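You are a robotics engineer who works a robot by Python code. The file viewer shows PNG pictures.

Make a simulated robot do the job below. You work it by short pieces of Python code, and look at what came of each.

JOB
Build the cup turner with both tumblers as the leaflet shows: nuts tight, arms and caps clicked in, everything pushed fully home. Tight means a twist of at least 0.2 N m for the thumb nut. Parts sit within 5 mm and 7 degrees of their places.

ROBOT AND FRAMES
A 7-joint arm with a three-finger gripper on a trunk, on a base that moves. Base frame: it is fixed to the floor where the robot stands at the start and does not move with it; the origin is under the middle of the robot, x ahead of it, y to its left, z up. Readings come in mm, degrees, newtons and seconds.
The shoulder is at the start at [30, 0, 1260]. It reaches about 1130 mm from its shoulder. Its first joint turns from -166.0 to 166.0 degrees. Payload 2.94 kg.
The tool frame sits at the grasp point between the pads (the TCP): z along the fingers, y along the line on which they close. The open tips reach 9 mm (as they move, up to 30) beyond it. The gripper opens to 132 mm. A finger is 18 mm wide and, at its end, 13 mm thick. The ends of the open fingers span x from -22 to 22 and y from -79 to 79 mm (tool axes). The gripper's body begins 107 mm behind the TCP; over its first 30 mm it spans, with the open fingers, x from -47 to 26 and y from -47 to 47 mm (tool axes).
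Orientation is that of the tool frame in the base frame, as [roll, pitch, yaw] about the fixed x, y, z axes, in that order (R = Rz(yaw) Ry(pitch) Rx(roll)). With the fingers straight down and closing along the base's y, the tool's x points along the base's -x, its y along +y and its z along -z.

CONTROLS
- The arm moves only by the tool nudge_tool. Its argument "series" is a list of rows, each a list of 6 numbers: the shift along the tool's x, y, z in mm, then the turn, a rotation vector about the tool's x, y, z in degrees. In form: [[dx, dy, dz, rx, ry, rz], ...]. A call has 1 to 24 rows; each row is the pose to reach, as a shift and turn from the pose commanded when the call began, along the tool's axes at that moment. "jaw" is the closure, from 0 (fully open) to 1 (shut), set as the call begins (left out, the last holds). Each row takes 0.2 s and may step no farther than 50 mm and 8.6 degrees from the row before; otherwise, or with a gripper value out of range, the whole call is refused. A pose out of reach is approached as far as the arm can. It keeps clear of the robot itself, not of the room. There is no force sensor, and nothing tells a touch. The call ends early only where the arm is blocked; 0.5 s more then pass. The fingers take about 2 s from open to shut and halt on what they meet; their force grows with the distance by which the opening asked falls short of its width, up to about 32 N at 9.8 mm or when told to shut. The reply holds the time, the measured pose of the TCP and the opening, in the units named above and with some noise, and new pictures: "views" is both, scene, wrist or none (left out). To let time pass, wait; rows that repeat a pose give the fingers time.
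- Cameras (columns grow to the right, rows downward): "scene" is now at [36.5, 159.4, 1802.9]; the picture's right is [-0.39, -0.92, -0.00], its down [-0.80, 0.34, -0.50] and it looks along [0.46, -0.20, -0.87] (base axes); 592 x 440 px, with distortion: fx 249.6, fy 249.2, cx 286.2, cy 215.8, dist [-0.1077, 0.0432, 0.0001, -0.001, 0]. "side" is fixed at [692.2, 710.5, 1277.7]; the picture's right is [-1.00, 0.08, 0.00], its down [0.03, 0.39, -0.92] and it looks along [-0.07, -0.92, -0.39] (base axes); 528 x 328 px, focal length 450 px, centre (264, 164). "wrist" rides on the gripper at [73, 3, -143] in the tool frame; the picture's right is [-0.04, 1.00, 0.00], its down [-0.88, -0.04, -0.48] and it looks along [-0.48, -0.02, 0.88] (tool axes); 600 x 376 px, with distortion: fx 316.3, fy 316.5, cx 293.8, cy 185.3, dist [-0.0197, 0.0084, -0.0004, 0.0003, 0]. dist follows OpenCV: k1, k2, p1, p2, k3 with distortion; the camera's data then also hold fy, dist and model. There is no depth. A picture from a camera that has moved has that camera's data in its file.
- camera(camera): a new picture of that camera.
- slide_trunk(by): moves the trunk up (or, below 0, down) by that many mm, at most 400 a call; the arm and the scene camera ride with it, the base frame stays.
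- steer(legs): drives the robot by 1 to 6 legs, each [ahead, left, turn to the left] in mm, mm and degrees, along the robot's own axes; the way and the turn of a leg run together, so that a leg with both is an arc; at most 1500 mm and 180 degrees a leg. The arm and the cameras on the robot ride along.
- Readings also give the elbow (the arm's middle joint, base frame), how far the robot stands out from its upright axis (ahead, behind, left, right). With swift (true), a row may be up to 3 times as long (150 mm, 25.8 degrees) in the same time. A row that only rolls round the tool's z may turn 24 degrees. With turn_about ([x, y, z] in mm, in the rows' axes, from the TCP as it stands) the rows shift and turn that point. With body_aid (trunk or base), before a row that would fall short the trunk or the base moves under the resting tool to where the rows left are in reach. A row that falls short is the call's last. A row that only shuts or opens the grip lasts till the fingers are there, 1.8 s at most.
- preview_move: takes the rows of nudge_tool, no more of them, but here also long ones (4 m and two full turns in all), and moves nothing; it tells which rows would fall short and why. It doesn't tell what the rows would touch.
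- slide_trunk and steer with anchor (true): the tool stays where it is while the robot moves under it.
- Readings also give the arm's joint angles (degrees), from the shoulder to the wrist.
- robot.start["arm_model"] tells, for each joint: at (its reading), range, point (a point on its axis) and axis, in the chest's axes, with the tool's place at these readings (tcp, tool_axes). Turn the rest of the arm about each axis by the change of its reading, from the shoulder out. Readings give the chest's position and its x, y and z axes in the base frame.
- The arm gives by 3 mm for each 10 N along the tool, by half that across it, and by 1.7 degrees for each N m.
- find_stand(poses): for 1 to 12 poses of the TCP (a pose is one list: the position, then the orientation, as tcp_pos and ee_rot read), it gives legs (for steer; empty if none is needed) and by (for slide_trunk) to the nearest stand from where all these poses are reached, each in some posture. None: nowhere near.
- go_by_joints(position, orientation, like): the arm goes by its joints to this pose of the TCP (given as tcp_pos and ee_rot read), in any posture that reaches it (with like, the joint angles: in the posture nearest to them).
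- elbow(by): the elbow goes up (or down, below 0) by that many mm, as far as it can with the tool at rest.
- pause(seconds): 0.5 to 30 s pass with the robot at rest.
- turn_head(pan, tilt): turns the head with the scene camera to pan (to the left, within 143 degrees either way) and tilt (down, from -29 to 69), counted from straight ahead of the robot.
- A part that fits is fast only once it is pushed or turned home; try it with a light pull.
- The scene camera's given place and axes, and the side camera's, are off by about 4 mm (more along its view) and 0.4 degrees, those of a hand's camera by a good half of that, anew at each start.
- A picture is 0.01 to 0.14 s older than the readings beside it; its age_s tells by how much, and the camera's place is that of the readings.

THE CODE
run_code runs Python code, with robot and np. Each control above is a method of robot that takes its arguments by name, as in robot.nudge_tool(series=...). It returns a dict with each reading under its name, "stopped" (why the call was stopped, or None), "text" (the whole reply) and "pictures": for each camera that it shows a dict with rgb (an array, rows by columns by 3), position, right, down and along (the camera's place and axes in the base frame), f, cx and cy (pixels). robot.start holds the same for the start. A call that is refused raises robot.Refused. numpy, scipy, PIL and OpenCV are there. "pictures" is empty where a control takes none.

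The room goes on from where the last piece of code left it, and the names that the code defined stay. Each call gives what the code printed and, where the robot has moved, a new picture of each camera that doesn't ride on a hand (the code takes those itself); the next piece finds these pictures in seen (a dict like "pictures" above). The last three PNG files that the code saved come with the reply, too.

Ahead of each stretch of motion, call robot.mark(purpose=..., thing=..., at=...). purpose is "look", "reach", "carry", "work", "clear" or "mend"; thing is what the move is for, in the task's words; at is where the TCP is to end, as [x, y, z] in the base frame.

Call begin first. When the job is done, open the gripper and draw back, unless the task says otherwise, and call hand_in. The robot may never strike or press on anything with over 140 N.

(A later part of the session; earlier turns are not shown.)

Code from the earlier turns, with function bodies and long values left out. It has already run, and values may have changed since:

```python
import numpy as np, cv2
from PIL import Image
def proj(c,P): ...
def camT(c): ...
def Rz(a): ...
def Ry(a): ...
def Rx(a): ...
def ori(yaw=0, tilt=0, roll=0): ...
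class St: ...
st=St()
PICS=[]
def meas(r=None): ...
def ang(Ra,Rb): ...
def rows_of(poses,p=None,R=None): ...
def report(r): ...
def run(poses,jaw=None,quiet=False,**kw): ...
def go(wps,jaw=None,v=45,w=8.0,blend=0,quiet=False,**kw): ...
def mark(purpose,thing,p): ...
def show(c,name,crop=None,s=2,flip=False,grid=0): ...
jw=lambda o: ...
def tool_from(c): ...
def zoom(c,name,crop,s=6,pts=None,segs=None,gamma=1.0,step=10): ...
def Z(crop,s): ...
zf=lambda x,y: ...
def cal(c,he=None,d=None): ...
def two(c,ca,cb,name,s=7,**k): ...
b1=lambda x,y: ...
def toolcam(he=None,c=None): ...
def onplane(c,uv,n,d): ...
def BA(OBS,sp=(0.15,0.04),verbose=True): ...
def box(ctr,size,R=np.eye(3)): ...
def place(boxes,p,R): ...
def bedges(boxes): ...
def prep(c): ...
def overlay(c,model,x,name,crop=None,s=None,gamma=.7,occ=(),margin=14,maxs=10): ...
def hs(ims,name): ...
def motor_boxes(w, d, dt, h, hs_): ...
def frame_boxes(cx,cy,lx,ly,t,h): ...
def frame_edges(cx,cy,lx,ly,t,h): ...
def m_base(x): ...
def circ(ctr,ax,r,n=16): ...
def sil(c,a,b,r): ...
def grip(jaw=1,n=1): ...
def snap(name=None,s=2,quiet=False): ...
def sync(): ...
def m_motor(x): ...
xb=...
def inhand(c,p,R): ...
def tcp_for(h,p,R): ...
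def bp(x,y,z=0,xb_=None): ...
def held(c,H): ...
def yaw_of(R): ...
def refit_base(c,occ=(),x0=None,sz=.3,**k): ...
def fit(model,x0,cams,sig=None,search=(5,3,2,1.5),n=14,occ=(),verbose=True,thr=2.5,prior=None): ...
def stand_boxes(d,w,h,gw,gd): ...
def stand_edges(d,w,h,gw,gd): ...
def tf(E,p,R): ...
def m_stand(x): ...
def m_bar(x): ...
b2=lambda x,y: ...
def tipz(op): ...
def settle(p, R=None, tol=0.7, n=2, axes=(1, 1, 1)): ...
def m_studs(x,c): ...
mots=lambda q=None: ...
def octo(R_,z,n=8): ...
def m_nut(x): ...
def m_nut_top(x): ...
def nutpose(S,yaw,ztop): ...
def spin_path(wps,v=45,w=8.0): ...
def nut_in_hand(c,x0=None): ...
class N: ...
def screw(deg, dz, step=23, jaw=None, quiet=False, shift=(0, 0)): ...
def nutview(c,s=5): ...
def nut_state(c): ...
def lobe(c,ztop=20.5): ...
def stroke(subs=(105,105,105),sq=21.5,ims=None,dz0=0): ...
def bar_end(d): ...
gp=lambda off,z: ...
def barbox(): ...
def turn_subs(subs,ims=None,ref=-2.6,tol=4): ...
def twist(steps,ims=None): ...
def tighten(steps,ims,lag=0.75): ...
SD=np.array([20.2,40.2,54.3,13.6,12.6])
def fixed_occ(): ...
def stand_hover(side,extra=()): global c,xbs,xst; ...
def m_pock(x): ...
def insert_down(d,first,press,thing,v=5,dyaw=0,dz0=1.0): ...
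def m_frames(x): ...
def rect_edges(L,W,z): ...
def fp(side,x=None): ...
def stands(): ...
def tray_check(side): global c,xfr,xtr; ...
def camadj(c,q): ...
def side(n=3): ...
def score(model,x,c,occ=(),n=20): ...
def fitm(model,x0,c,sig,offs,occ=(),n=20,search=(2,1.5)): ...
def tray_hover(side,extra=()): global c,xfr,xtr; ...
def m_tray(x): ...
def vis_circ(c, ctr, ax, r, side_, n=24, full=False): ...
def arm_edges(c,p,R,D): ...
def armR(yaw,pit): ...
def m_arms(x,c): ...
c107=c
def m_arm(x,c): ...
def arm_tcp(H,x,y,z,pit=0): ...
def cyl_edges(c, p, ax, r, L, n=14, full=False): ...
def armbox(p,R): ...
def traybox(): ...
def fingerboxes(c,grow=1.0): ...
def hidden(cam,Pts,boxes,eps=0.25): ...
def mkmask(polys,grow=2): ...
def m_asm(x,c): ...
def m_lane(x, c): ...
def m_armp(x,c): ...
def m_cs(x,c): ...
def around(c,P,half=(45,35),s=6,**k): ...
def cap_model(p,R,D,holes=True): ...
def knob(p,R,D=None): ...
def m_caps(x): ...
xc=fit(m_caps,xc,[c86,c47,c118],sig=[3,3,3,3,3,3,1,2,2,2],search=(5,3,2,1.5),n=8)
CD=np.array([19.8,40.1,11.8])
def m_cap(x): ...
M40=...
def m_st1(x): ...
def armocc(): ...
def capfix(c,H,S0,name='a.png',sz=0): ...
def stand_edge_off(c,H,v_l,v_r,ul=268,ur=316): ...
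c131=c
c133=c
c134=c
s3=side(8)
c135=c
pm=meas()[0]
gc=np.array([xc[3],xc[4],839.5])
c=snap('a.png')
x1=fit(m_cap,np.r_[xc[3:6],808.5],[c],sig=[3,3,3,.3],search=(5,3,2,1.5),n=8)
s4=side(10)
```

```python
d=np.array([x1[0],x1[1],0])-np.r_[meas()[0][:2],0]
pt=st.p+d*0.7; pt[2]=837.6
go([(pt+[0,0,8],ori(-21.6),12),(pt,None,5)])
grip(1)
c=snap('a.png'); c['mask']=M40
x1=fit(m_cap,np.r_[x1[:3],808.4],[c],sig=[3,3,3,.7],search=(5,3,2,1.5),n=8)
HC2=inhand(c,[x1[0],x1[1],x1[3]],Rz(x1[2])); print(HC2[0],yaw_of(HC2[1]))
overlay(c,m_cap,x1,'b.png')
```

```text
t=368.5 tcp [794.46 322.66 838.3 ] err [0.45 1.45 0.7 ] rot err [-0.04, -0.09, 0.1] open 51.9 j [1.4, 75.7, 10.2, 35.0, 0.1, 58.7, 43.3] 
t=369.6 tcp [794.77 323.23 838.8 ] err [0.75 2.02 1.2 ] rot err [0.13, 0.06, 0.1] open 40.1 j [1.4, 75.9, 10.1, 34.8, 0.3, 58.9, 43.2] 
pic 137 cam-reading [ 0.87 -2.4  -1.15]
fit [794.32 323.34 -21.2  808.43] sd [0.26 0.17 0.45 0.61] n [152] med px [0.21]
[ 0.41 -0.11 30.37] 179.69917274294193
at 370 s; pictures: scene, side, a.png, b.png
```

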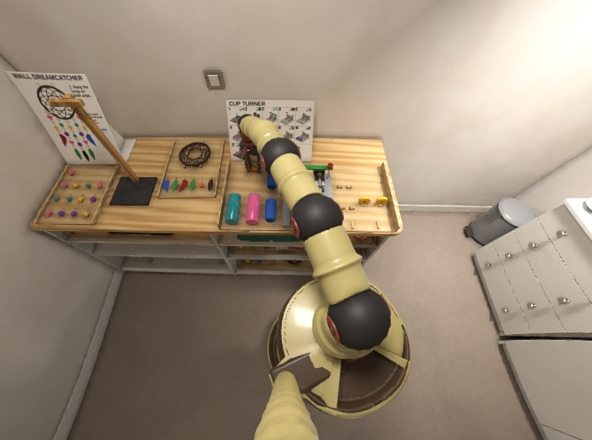

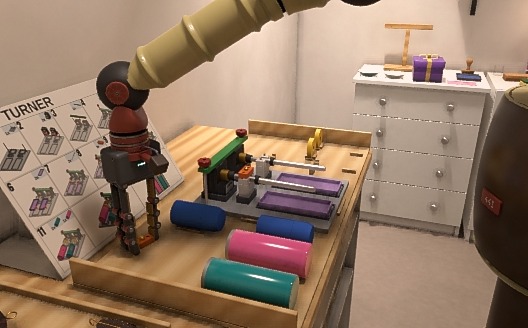

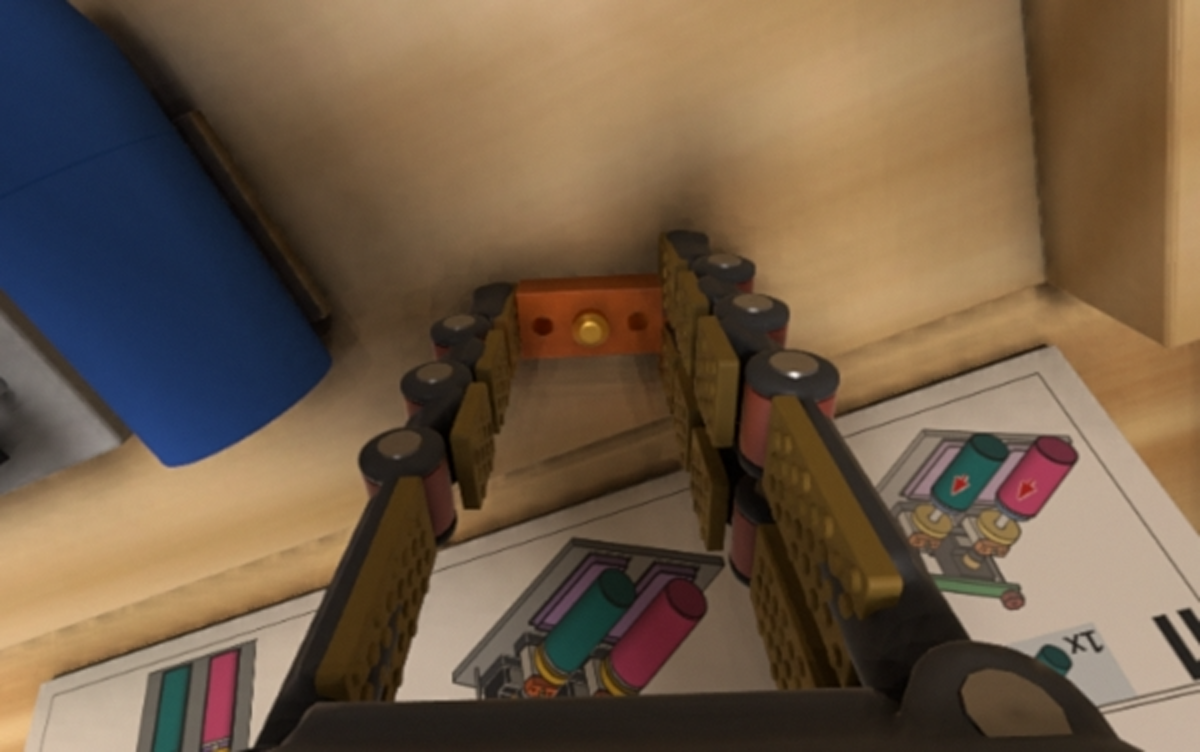

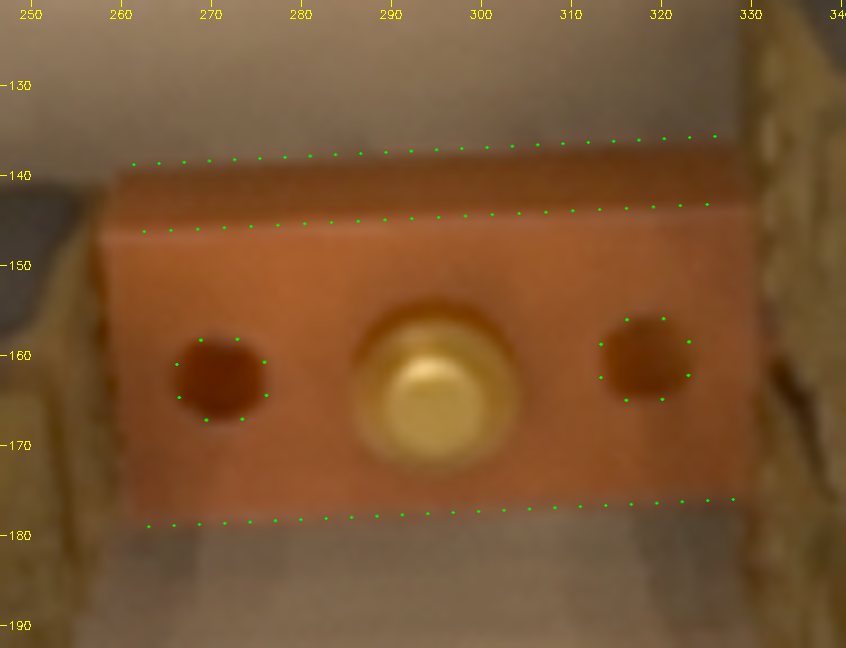

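```python
SR=np.array([666.0,6.0,876.2])
pt,Rt=tcp_for(HC2,SR+[0,0,11.5],Rz(-1.0)); print(pt)
mark('carry','cap',pt-[0,0,11.5])
p0=st.p.copy()
go([(p0+[0,0,18],None,15),(p0+[-35,-15,75],ori(-17),40),(np.array([685,215,935]),ori(-7),45),(np.array([668,110,937]),Rt,45),(pt+[0,35,15],Rt,40),(pt+[0,0,4],Rt,15),(pt,Rt,5)])
c=snap('c.png'); c['mask']=M40; c138=c
xs,xh=capfix(c,HC2,SR)
zoom(c,'b.png',(410,95,520,200),9,gamma=.7)
```

```text
[666.46   6.04 918.07]
t=373.8 tcp [665.34   4.87 921.3 ] err [-1.12 -1.18  3.23] rot err [0.3, 0.09, 0.2] open 39.6 j [24.2, 35.0, 30.8, 76.8, 0.7, 37.2, -0.5] 
pic 138 cam-reading [ 0.64  0.36 -1.39]
fit [664.82   4.9   -1.03 890.93] sd [0.09 0.14 0.41] n [152] med px [0.24]
held [664.83   4.98 890.93] -0.7998745457202794
fit [667.89   5.06  -1.05 821.2 ] sd [0.11 0.15 0.42] n [64] med px [0.19]
stand - cap [ 3.06  0.16 -0.02]
at 374 s; pictures: scene, side, c.png, a.png, b.png
```

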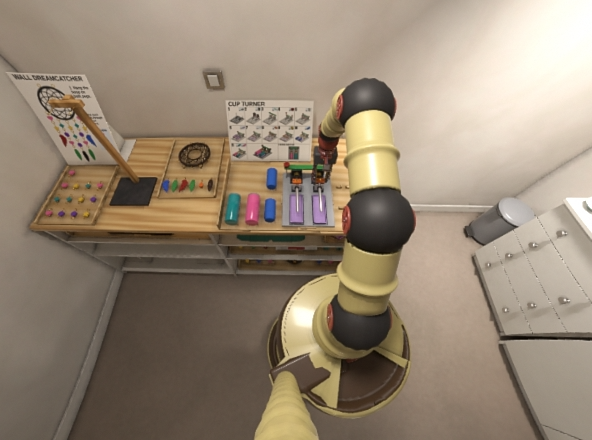

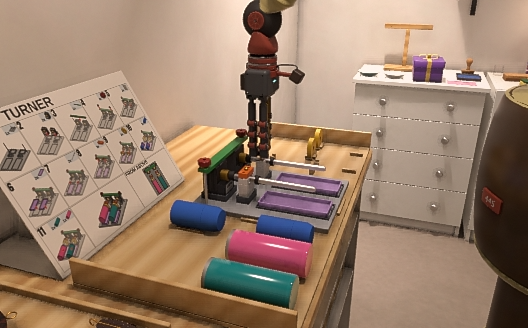

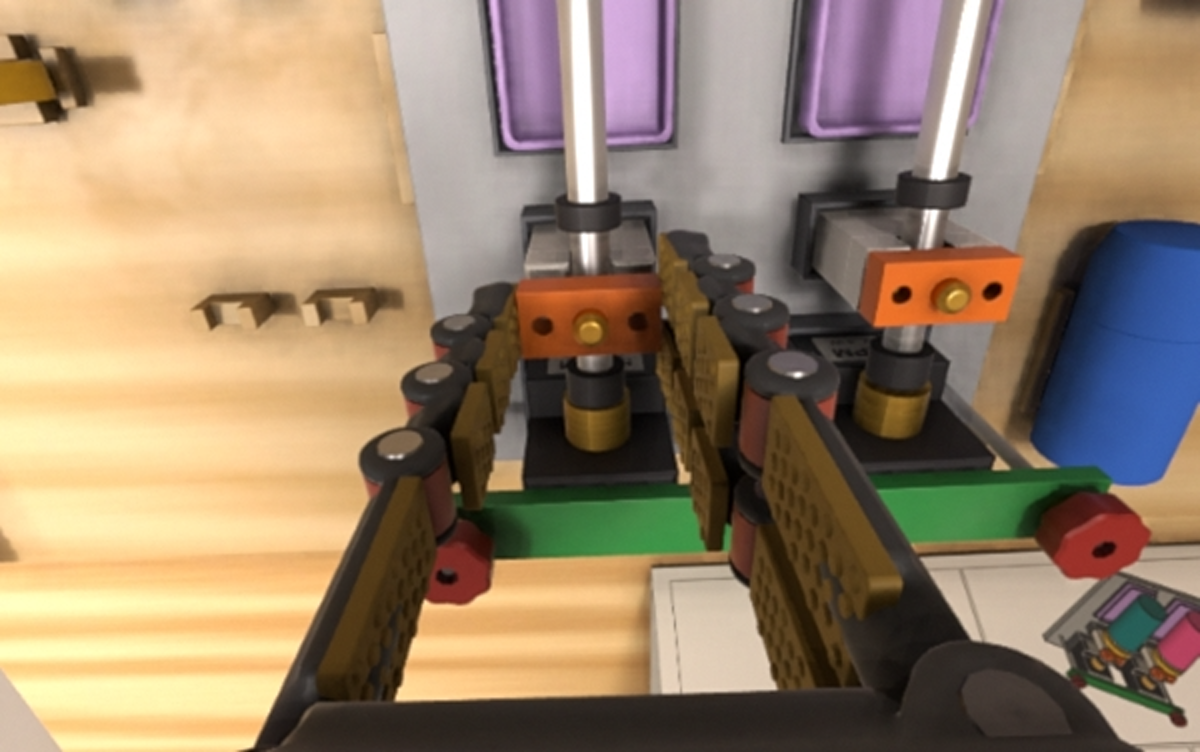

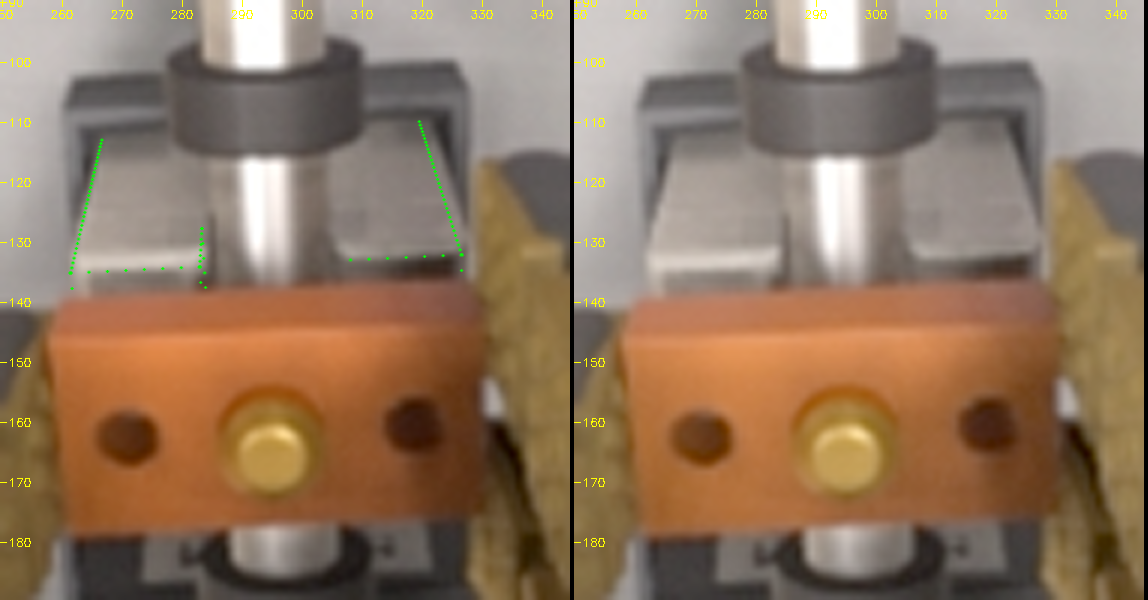

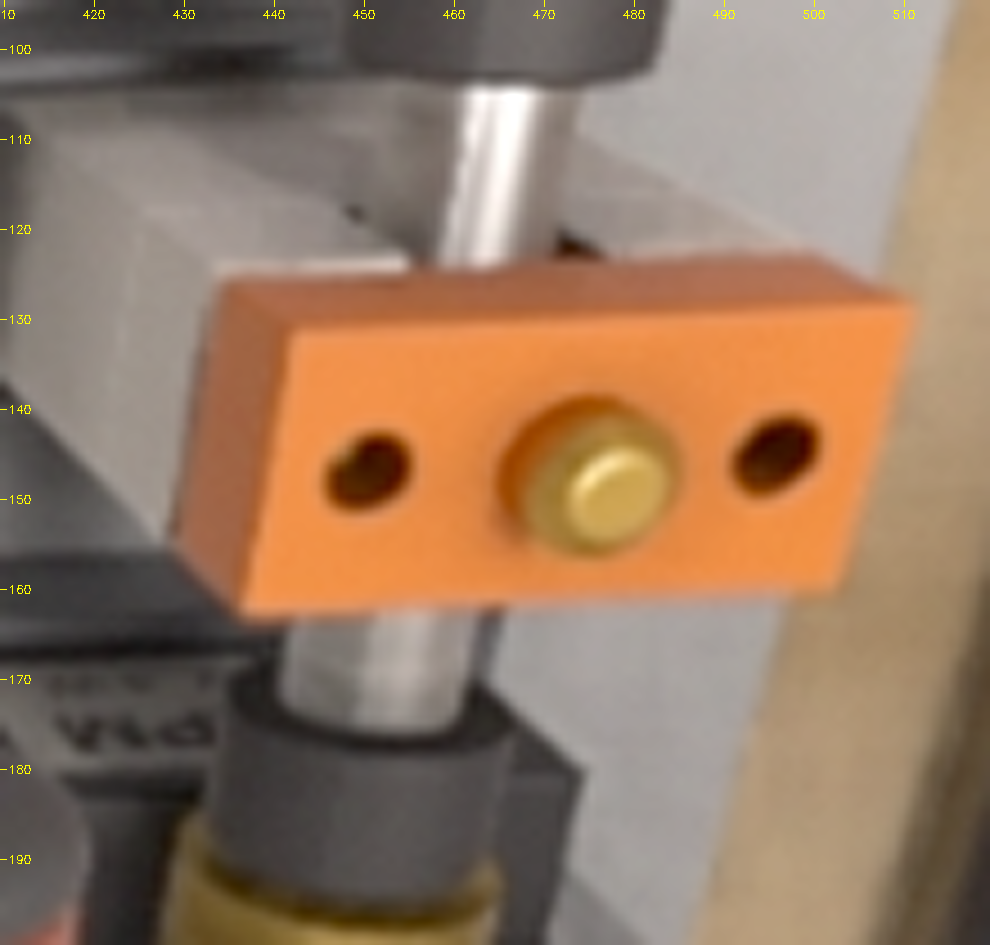

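```python
print('dx',stand_edge_off(c,HC2,131.6,130.0))
def m_capst(x):
    # stand x,y,yaw,z ; cap dx,dy,gap,roll,pitch
    p=np.array([x[0],x[1],x[3]]);R=Rz(x[2]); E=tf(stand_edges(*SD),p,R); B=place(stand_boxes(*SD),p,R)
    pc=p+R@[x[4],x[5],55+x[6]]; Rc_=R@Rx(x[7])@Ry(x[8]); e,b=cap_model(pc,Rc_,CD)
    return E+e,B+b+knob(pc,Rc_)
occ=armocc()+m_base(xb)[1]
for g0 in(0,1.5):
    xk=fit(m_capst,[668,109.5,-1,821.2,0,0,g0,0,0],[c],sig=[3,3,1,0,.3,.3,2,1,1],occ=occ,search=(3,2,1.5,1.2),n=14)
overlay(c,m_capst,xk,'a.png',crop=(405,95,520,170),s=9,occ=occ)
zoom(c,'b.png',(420,112,470,168),16,gamma=.8,step=5)
```

```text
dx 1.2699544520920654
fit [668.62 110.72  -0.98 821.2   -0.35   0.11   1.05   0.28  -0.93] sd [0.11 0.14 0.26 0.18 0.24 0.4  0.39 0.6 ] n [387] med px [0.29]
fit [668.61 110.71  -1.   821.2   -0.37   0.08   1.12   0.26  -0.94] sd [0.11 0.14 0.26 0.18 0.24 0.4  0.39 0.6 ] n [391] med px [0.29]
at 374 s; pictures: a.png, b.png
```

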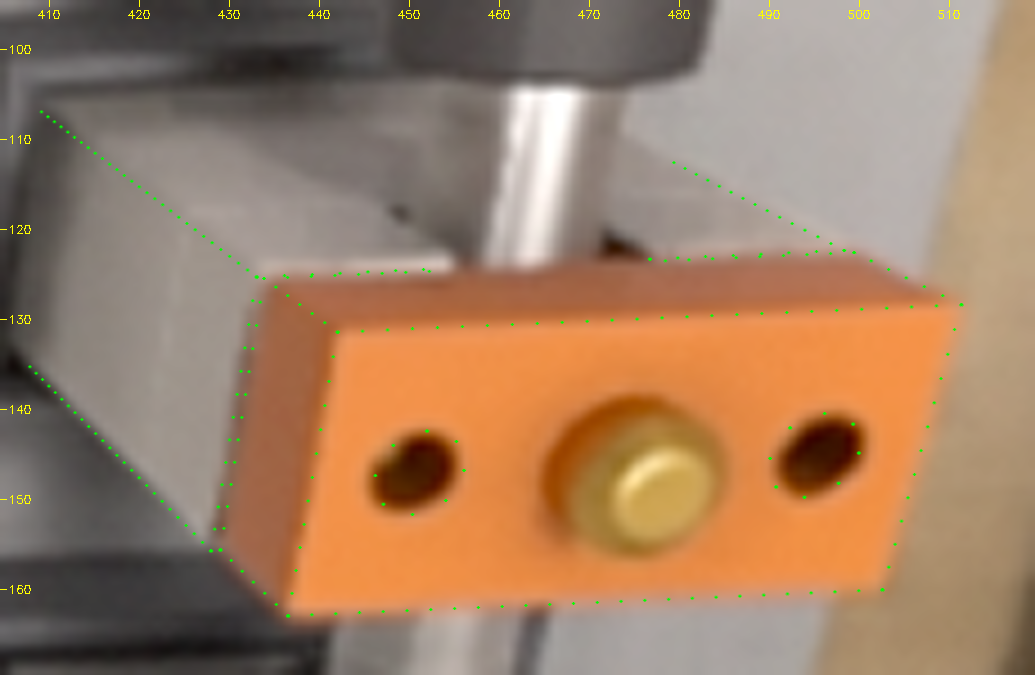

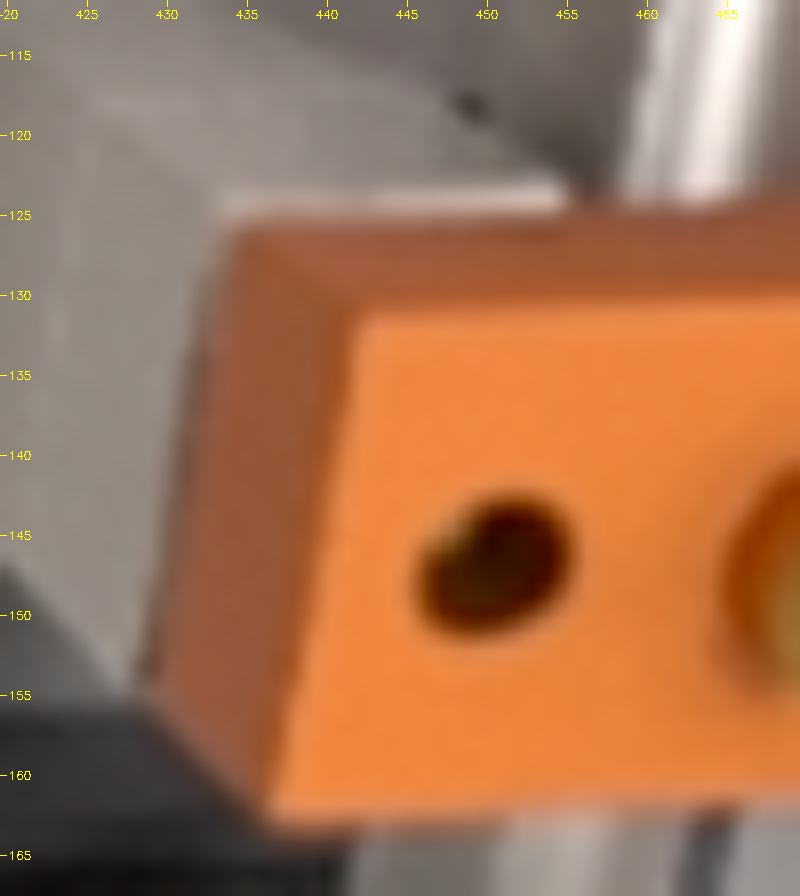

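```python
go([(st.p+[0.9,0.0,-2.0],None,3),(st.p+[0.9,0.0,-5.3],None,2.5)])
c=snap(); c['mask']=M40; c139=c
xs,xh=capfix(c,HC2,[666,5.3])
hs([zoom(c131,None,(250,90,345,190),6,gamma=.6),zoom(c,None,(250,90,345,190),6,gamma=.6)],'a.png')
```

```text
t=374.6 tcp [669.17   4.56 916.7 ] err [ 1.81 -1.49  3.93] rot err [0.3, -0.01, 0.3] open 39.9 j [24.2, 35.7, 30.8, 76.2, 0.6, 37.1, -0.4] 
pic 139 cam-reading [-0.96  1.23 -0.36]
fit [668.67   4.57  -0.91 886.33] sd [0.09 0.14 0.43] n [150] med px [0.23]
held [668.71   4.67 886.33] -0.6998749884497638
fit [667.42   5.63  -0.88 821.2 ] sd [0.11 0.11 0.44] n [64] med px [0.07]
stand - cap [-1.25  1.06  0.04]
at 375 s; pictures: scene, side, a.png
```

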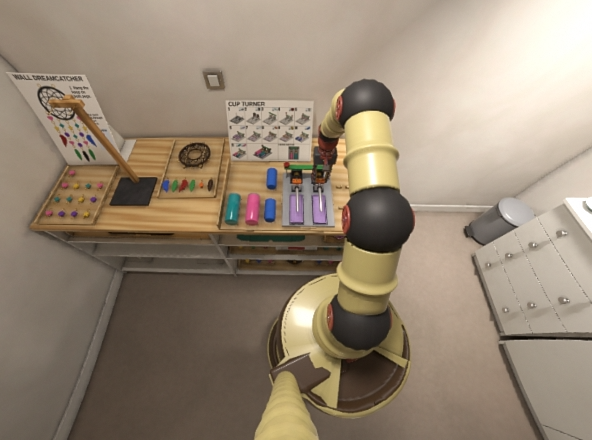

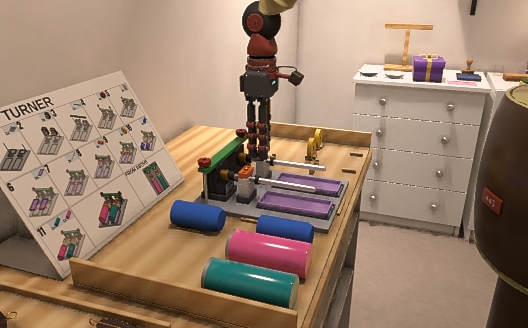

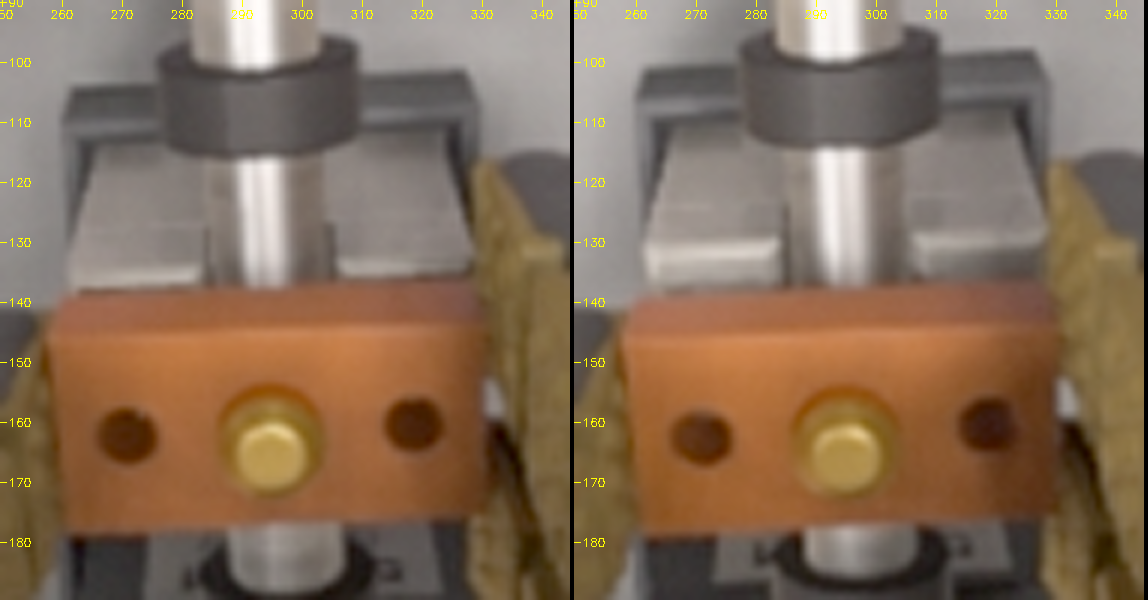

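```python
go([(st.p+[-0.9,0.8,0],None,3),(st.p+[-0.9,0.8,-2.5],None,2)])
c=snap(); c['mask']=M40; c140=c
xs,xh=capfix(c,HC2,[667,5.3])
hs([zoom(c131,None,(250,90,345,190),6,gamma=.6),zoom(c,None,(250,90,345,190),6,gamma=.6)],'a.png')
```

```text
t=375.4 tcp [669.18   4.78 916.6 ] err [ 2.72 -2.06  6.33] rot err [0.3, -0.11, 0.3] open 39.9 j [24.1, 35.8, 30.8, 76.1, 0.6, 37.0, -0.3] 
pic 140 cam-reading [-0.99  1.2  -0.46]
fit [668.72   4.8   -0.99 886.23] sd [0.09 0.14 0.43] n [150] med px [0.27]
held [668.78   4.89 886.23] -0.699874516961742
fit [667.47   5.77  -0.91 821.2 ] sd [0.12 0.12 0.49] n [56] med px [0.07]
stand - cap [-1.26  0.97  0.08]
at 375 s; pictures: scene, side, a.png
```

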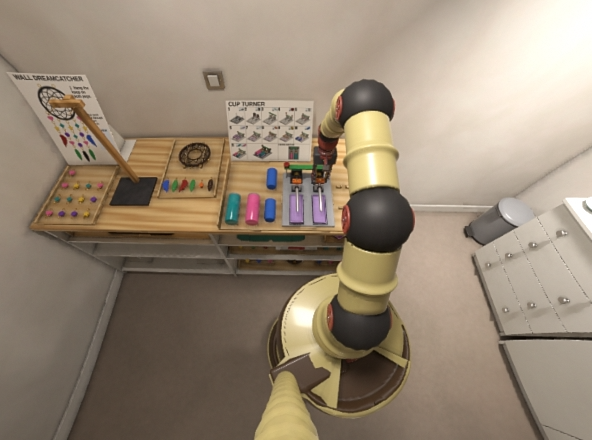

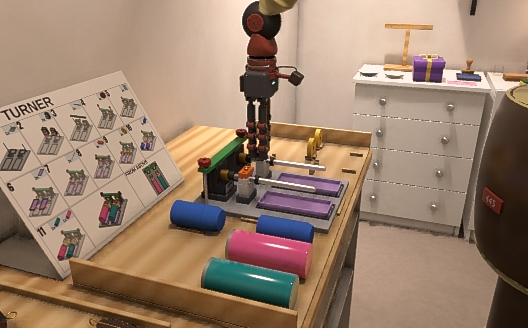

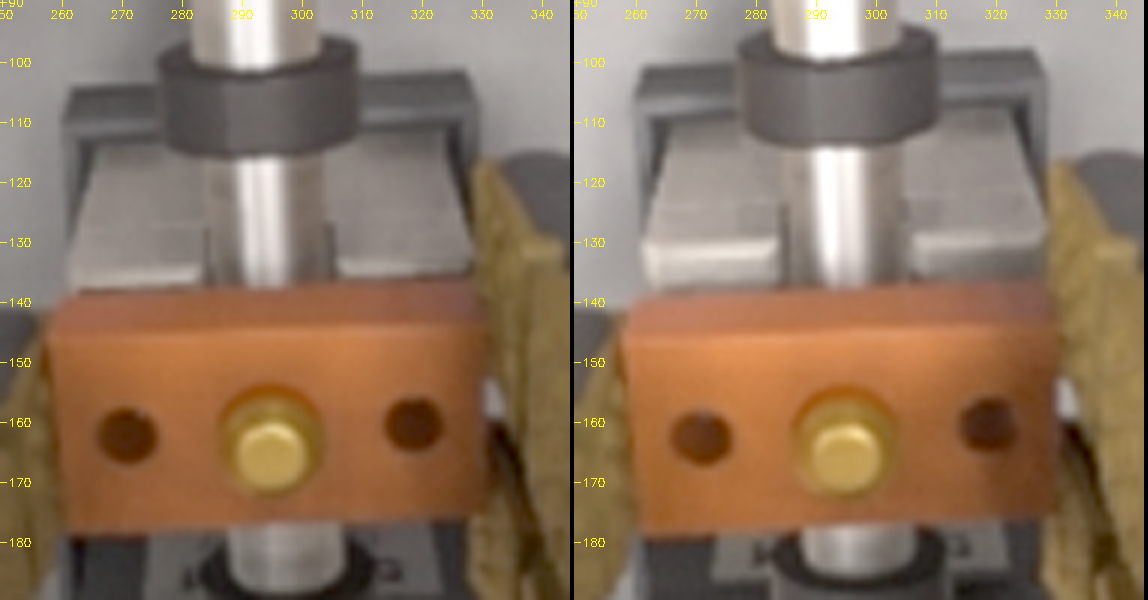

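```python
go([(st.p+[0.2,0,3.5],None,3)])
c=snap(); c['mask']=M40; c141=c
xs,xh=capfix(c,HC2,[667,5.3])
hs([zoom(c131,None,(250,90,345,190),6,gamma=.6),zoom(c,None,(250,90,345,190),6,gamma=.6)],'a.png')
```

```text
t=376.0 tcp [669.1    4.97 916.7 ] err [ 2.44 -1.88  2.93] rot err [0.3, -0.01, 0.3] open 39.9 j [24.1, 35.7, 30.8, 76.2, 0.6, 37.1, -0.3] 
pic 141 cam-reading [-1.05  1.16 -0.31]
fit [668.6    4.96  -0.96 886.33] sd [0.09 0.14 0.43] n [150] med px [0.25]
held [668.65   5.08 886.33] -0.6998749884497638
fit [667.35   5.83  -1.02 821.2 ] sd [0.11 0.11 0.43] n [62] med px [0.08]
stand - cap [-1.24  0.86 -0.06]
at 376 s; pictures: scene, side, a.png
```

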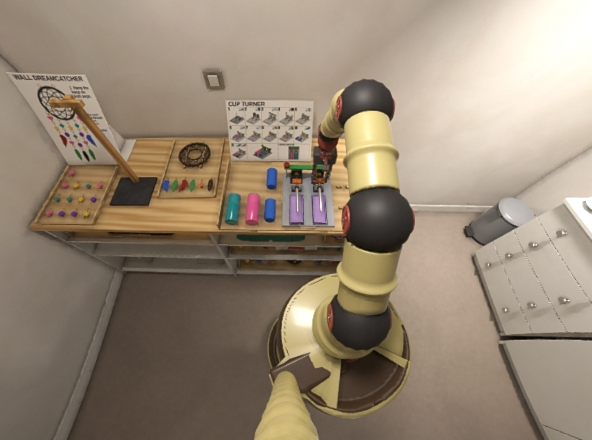

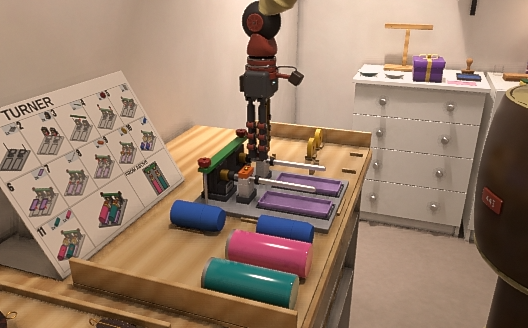

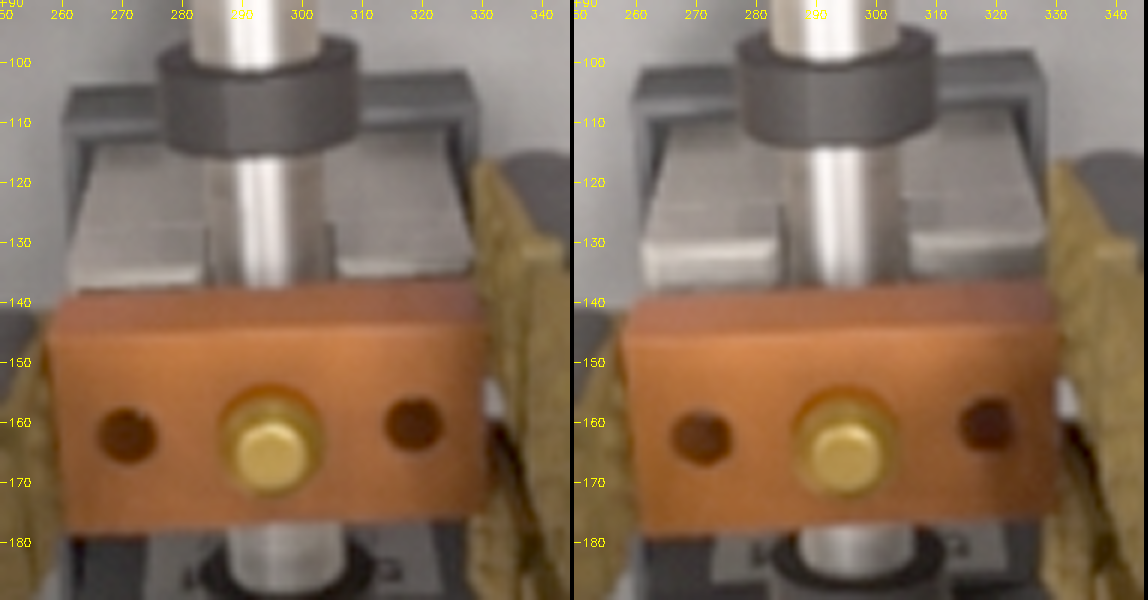

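```python
go([(st.p+[-1.2,0.7,0.3],None,3)])
c=snap(); c['mask']=M40; c142=c
xs,xh=capfix(c,HC2,[667,5.5])
hs([zoom(c131,None,(250,90,345,190),6,gamma=.6),zoom(c,None,(250,90,345,190),6,gamma=.6)],'a.png')
```

```text
t=376.5 tcp [665.36   5.31 916.9 ] err [-0.1  -2.23  2.83] rot err [0.3, -0.01, 0.3] open 39.9 j [24.0, 35.4, 30.9, 76.6, 0.5, 36.9, -0.1] 
pic 142 cam-reading [ 2.37  1.46 -0.64]
fit [664.89   5.34  -1.17 886.53] sd [0.09 0.14 0.42] n [151] med px [0.25]
held [664.9    5.43 886.53] -0.6998749884497638
fit [665.91   5.09  -0.88 821.2 ] sd [0.11 0.13 0.42] n [71] med px [0.15]
stand - cap [ 1.02 -0.25  0.29]
at 376 s; pictures: scene, side, a.png
```

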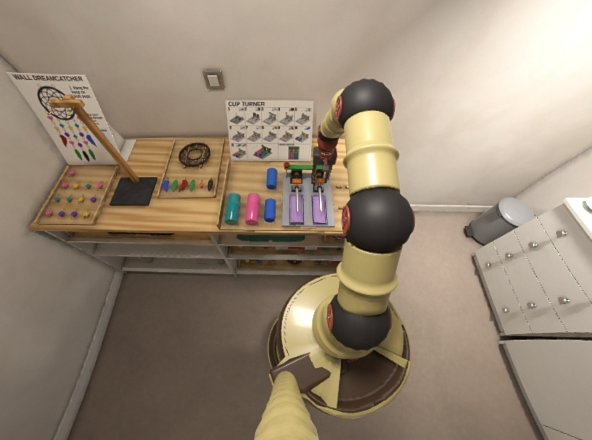

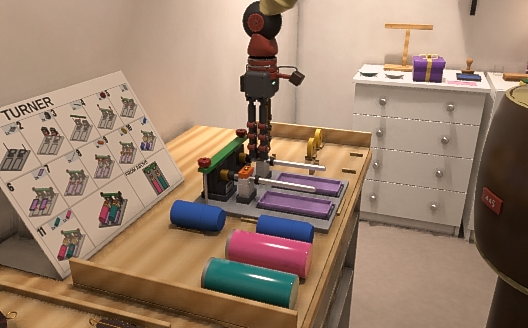

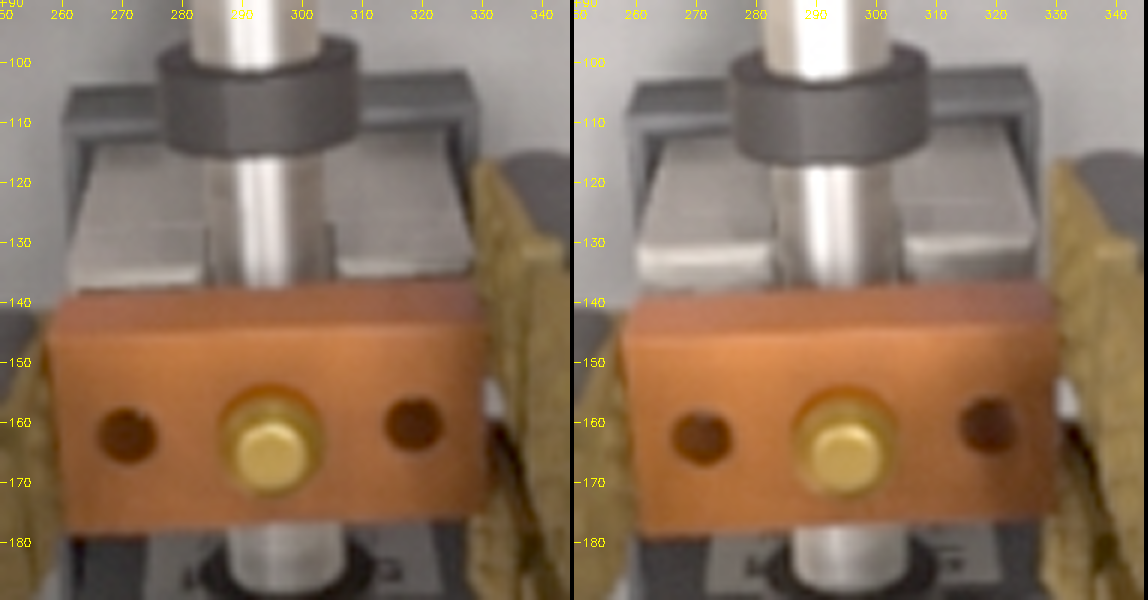

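```python
print('dx',stand_edge_off(c,HC2,131.2,129.5))
go([(st.p+[-0.2,0,-3.0],None,2)])
c=snap(); c['mask']=M40; c143=c
print(held(c,HC2)[0])
hs([zoom(c142,None,(250,90,345,190),6,gamma=.6),zoom(c,None,(250,90,345,190),6,gamma=.6)],'a.png')
```

```text
dx -0.4685897666557821
t=376.9 tcp [666.84   7.69 917.3 ] err [1.58 0.15 6.23] rot err [0.3, -0.11, 0.3] open 39.9 j [24.0, 35.6, 30.9, 76.4, 0.6, 36.8, -0.2] 
pic 143 cam-reading [ 1.11 -2.48 -1.42]
[666.44   7.8  886.93]
at 377 s; pictures: scene, side, a.png
```

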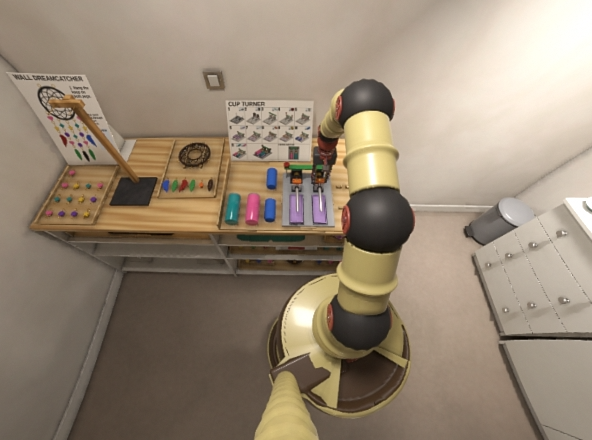

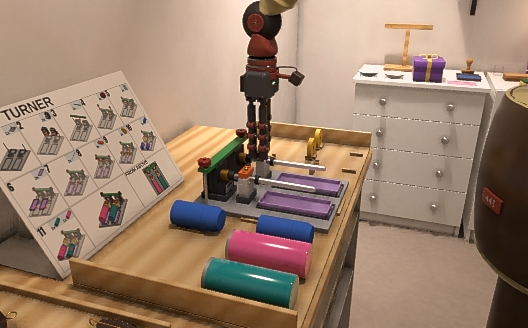

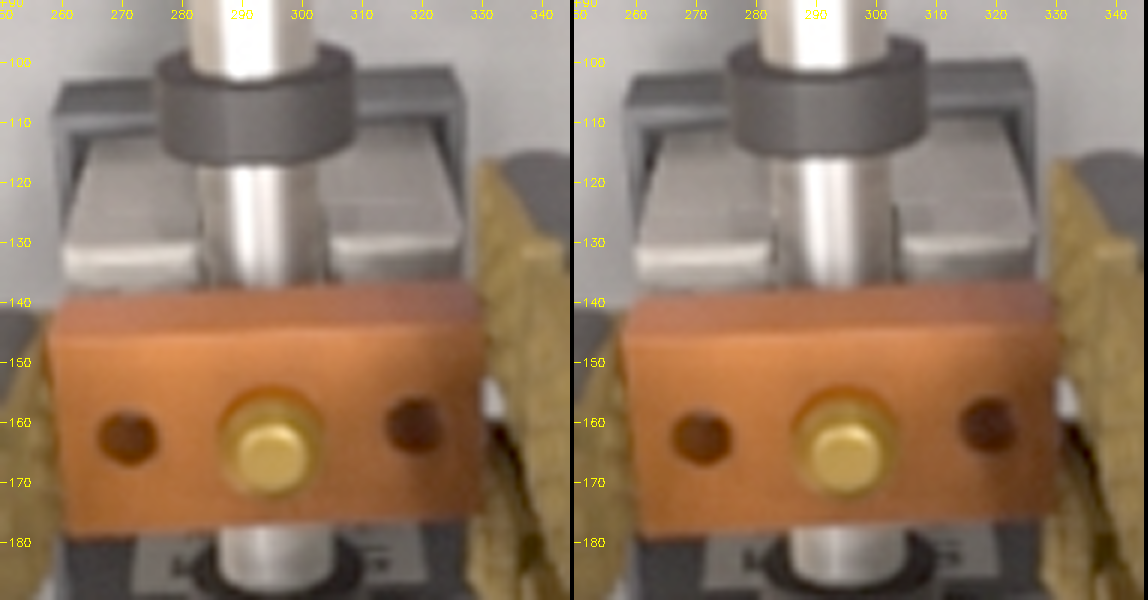

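```python
def m_pins(x,c):
    # stand x,y,yaw ; pin spacing, pin dx, radius, height
    p=np.array([x[0],x[1],821.2]);R=Rz(x[2]); E=tf(stand_edges(*SD),p,R); B=place(stand_boxes(*SD),p,R)
    for s in(-1,1):
        b=p+R@[x[4],s*x[3],55.05]; E+=sil(c,b+[0,0,.5],b+[0,0,x[6]-2],x[5])+vis_circ(c,b,R[:,2],x[5],-1,n=10)
    return E,B
ims=[]
for cc,s0 in[(c107,[665.9,7.5]),(cal(PICS[109]),[665.9,7]),(cal(PICS[112]),[667.5,111])]:
    cc=dict(cc); cc['mask']=np.zeros((376,600),np.uint8)
    xk=fit(m_pins,[s0[0],s0[1],-1,13,0,2.4,9],[cc],sig=[3,3,1,1,1,1,0],occ=m_base(xb)[1],search=(3,2,1.5,1.2),n=8)
    cr=around(cc,[s0[0],s0[1],880],(50,25)); im=overlay(cc,m_pins,xk,None,crop=cr,s=10,occ=m_base(xb)[1])
    R=Rz(xk[2])
    for s in(-1,1):
        for h in(6,8,10,12):
            u,v=proj(cc,np.array([[xk[0],xk[1],876.2+h]])+R@[xk[4],s*xk[3],0])[0]; cv2.circle(im,(int((u-cr[0]+.5)*10),int((v-cr[1]+.5)*10)),2,(255,0,0),-1)
    ims.append(im)
for im,n in zip(ims,'abc'): Image.fromarray(im).save(n+'.png')
```

```text
fit [665.92   7.57  -0.68  13.36   0.22   2.32   9.  ] sd [0.09 0.08 0.31 0.14 0.17 0.09] n [193] med px [0.33]
fit [666.8    7.65  -0.75  13.45  -0.05   2.41   9.  ] sd [0.11 0.09 0.36 0.12 0.14 0.07] n [125] med px [0.27]
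fit [667.92 111.23  -0.82  13.33  -0.05   2.32   9.  ] sd [0.1  0.09 0.37 0.15 0.22 0.11] n [171] med px [0.25]
at 377 s; pictures: a.png, b.png, c.png
```

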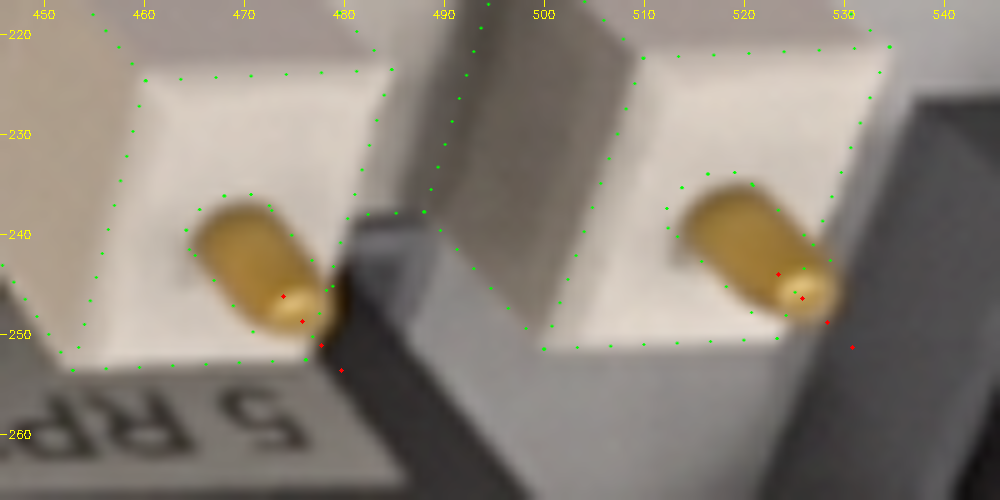

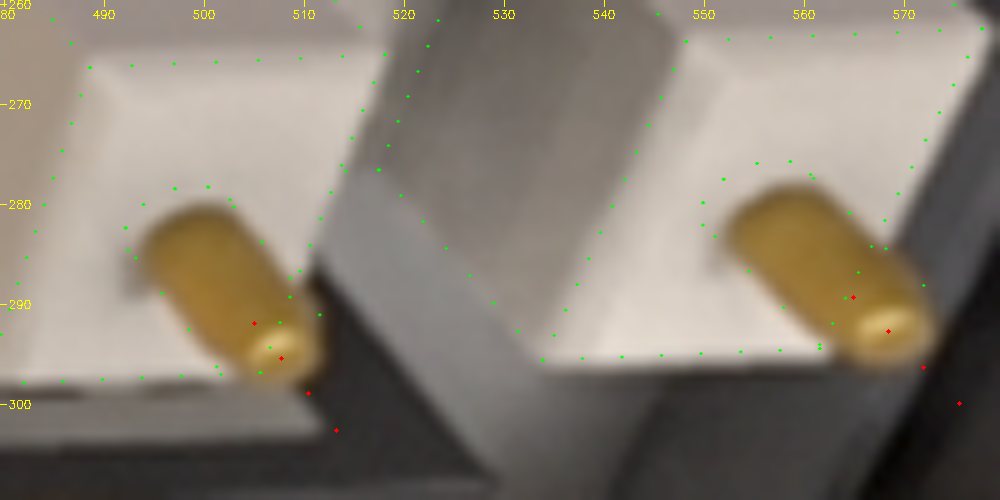

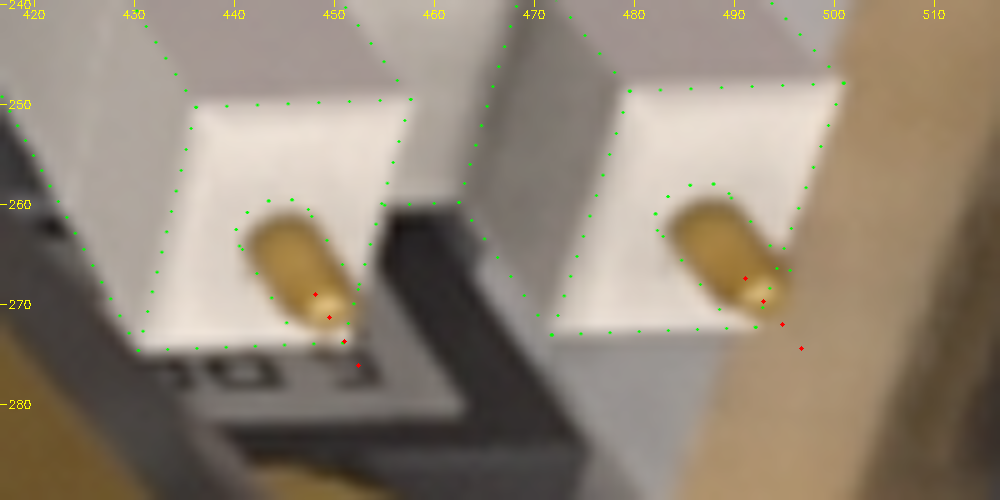

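```python
go([(st.p+[-0.3,-0.3,2.6],None,3),(st.p+[-1.7,-0.4,2.6],None,0.7)])
c=snap(); c['mask']=M40; c144=c
print(held(c,HC2)[0])
hs([zoom(c143,None,(250,90,345,190),6,gamma=.6),zoom(c,None,(250,90,345,190),6,gamma=.6)],'a.png')
```

```text
t=377.8 tcp [664.8    5.61 917.8 ] err [ 1.24 -1.53  4.13] rot err [0.3, -0.01, 0.3] open 39.9 j [24.1, 35.3, 31.0, 76.7, 0.8, 36.8, -0.4] 
pic 144 cam-reading [ 0.83  0.79 -1.13]
[664.34   5.73 887.43]
at 378 s; pictures: scene, side, a.png
```

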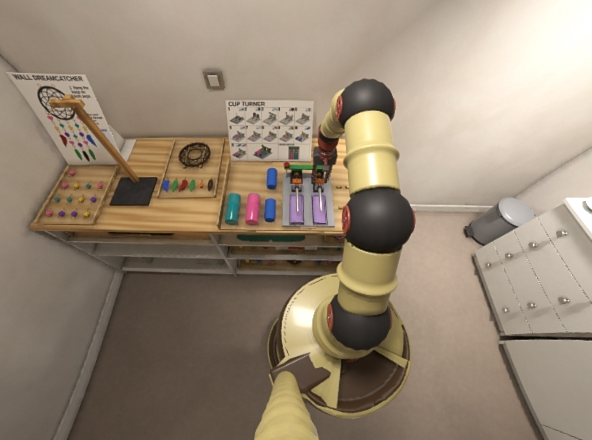

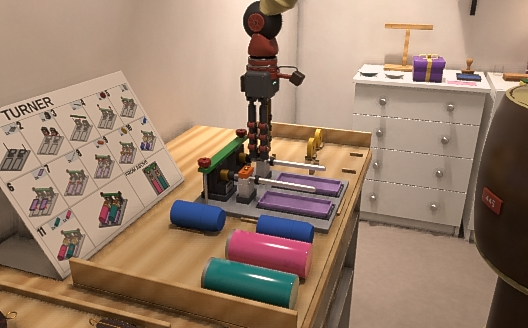

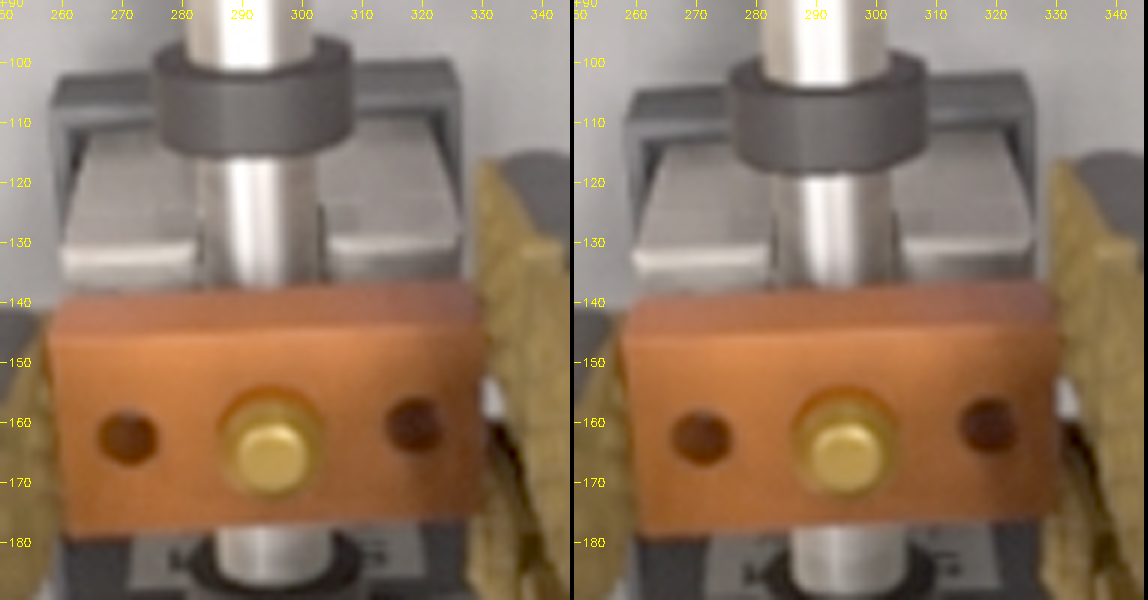

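```python
go([(st.p+[0.3,-0.4,4.2],None,3)])
c=snap(); c['mask']=M40; c145=c
print(held(c,HC2)[0])
hs([zoom(c144,None,(250,90,345,190),6,gamma=.6),zoom(c,None,(250,90,345,190),6,gamma=.6)],'a.png')
hs([zoom(k,None,(254,122,334,146),14,gamma=.7,step=5) for k in [c]],'b.png')
Image.fromarray(np.vstack([zoom(k,None,(254,122,334,146),14,gamma=.7,step=5) for k in [cal(PICS[130]),c131,c139,c]])).save('b.png')
```

```text
t=378.5 tcp [663.61   5.32 918.7 ] err [-0.25 -1.42  0.83] rot err [0.3, 0.09, 0.3] open 39.6 j [24.2, 35.1, 31.0, 76.9, 0.8, 36.9, -0.5] 
pic 145 cam-reading [ 0.98 -0.91 -1.68]
[663.1    5.44 888.33]
at 379 s; pictures: scene, side, a.png, b.png
```

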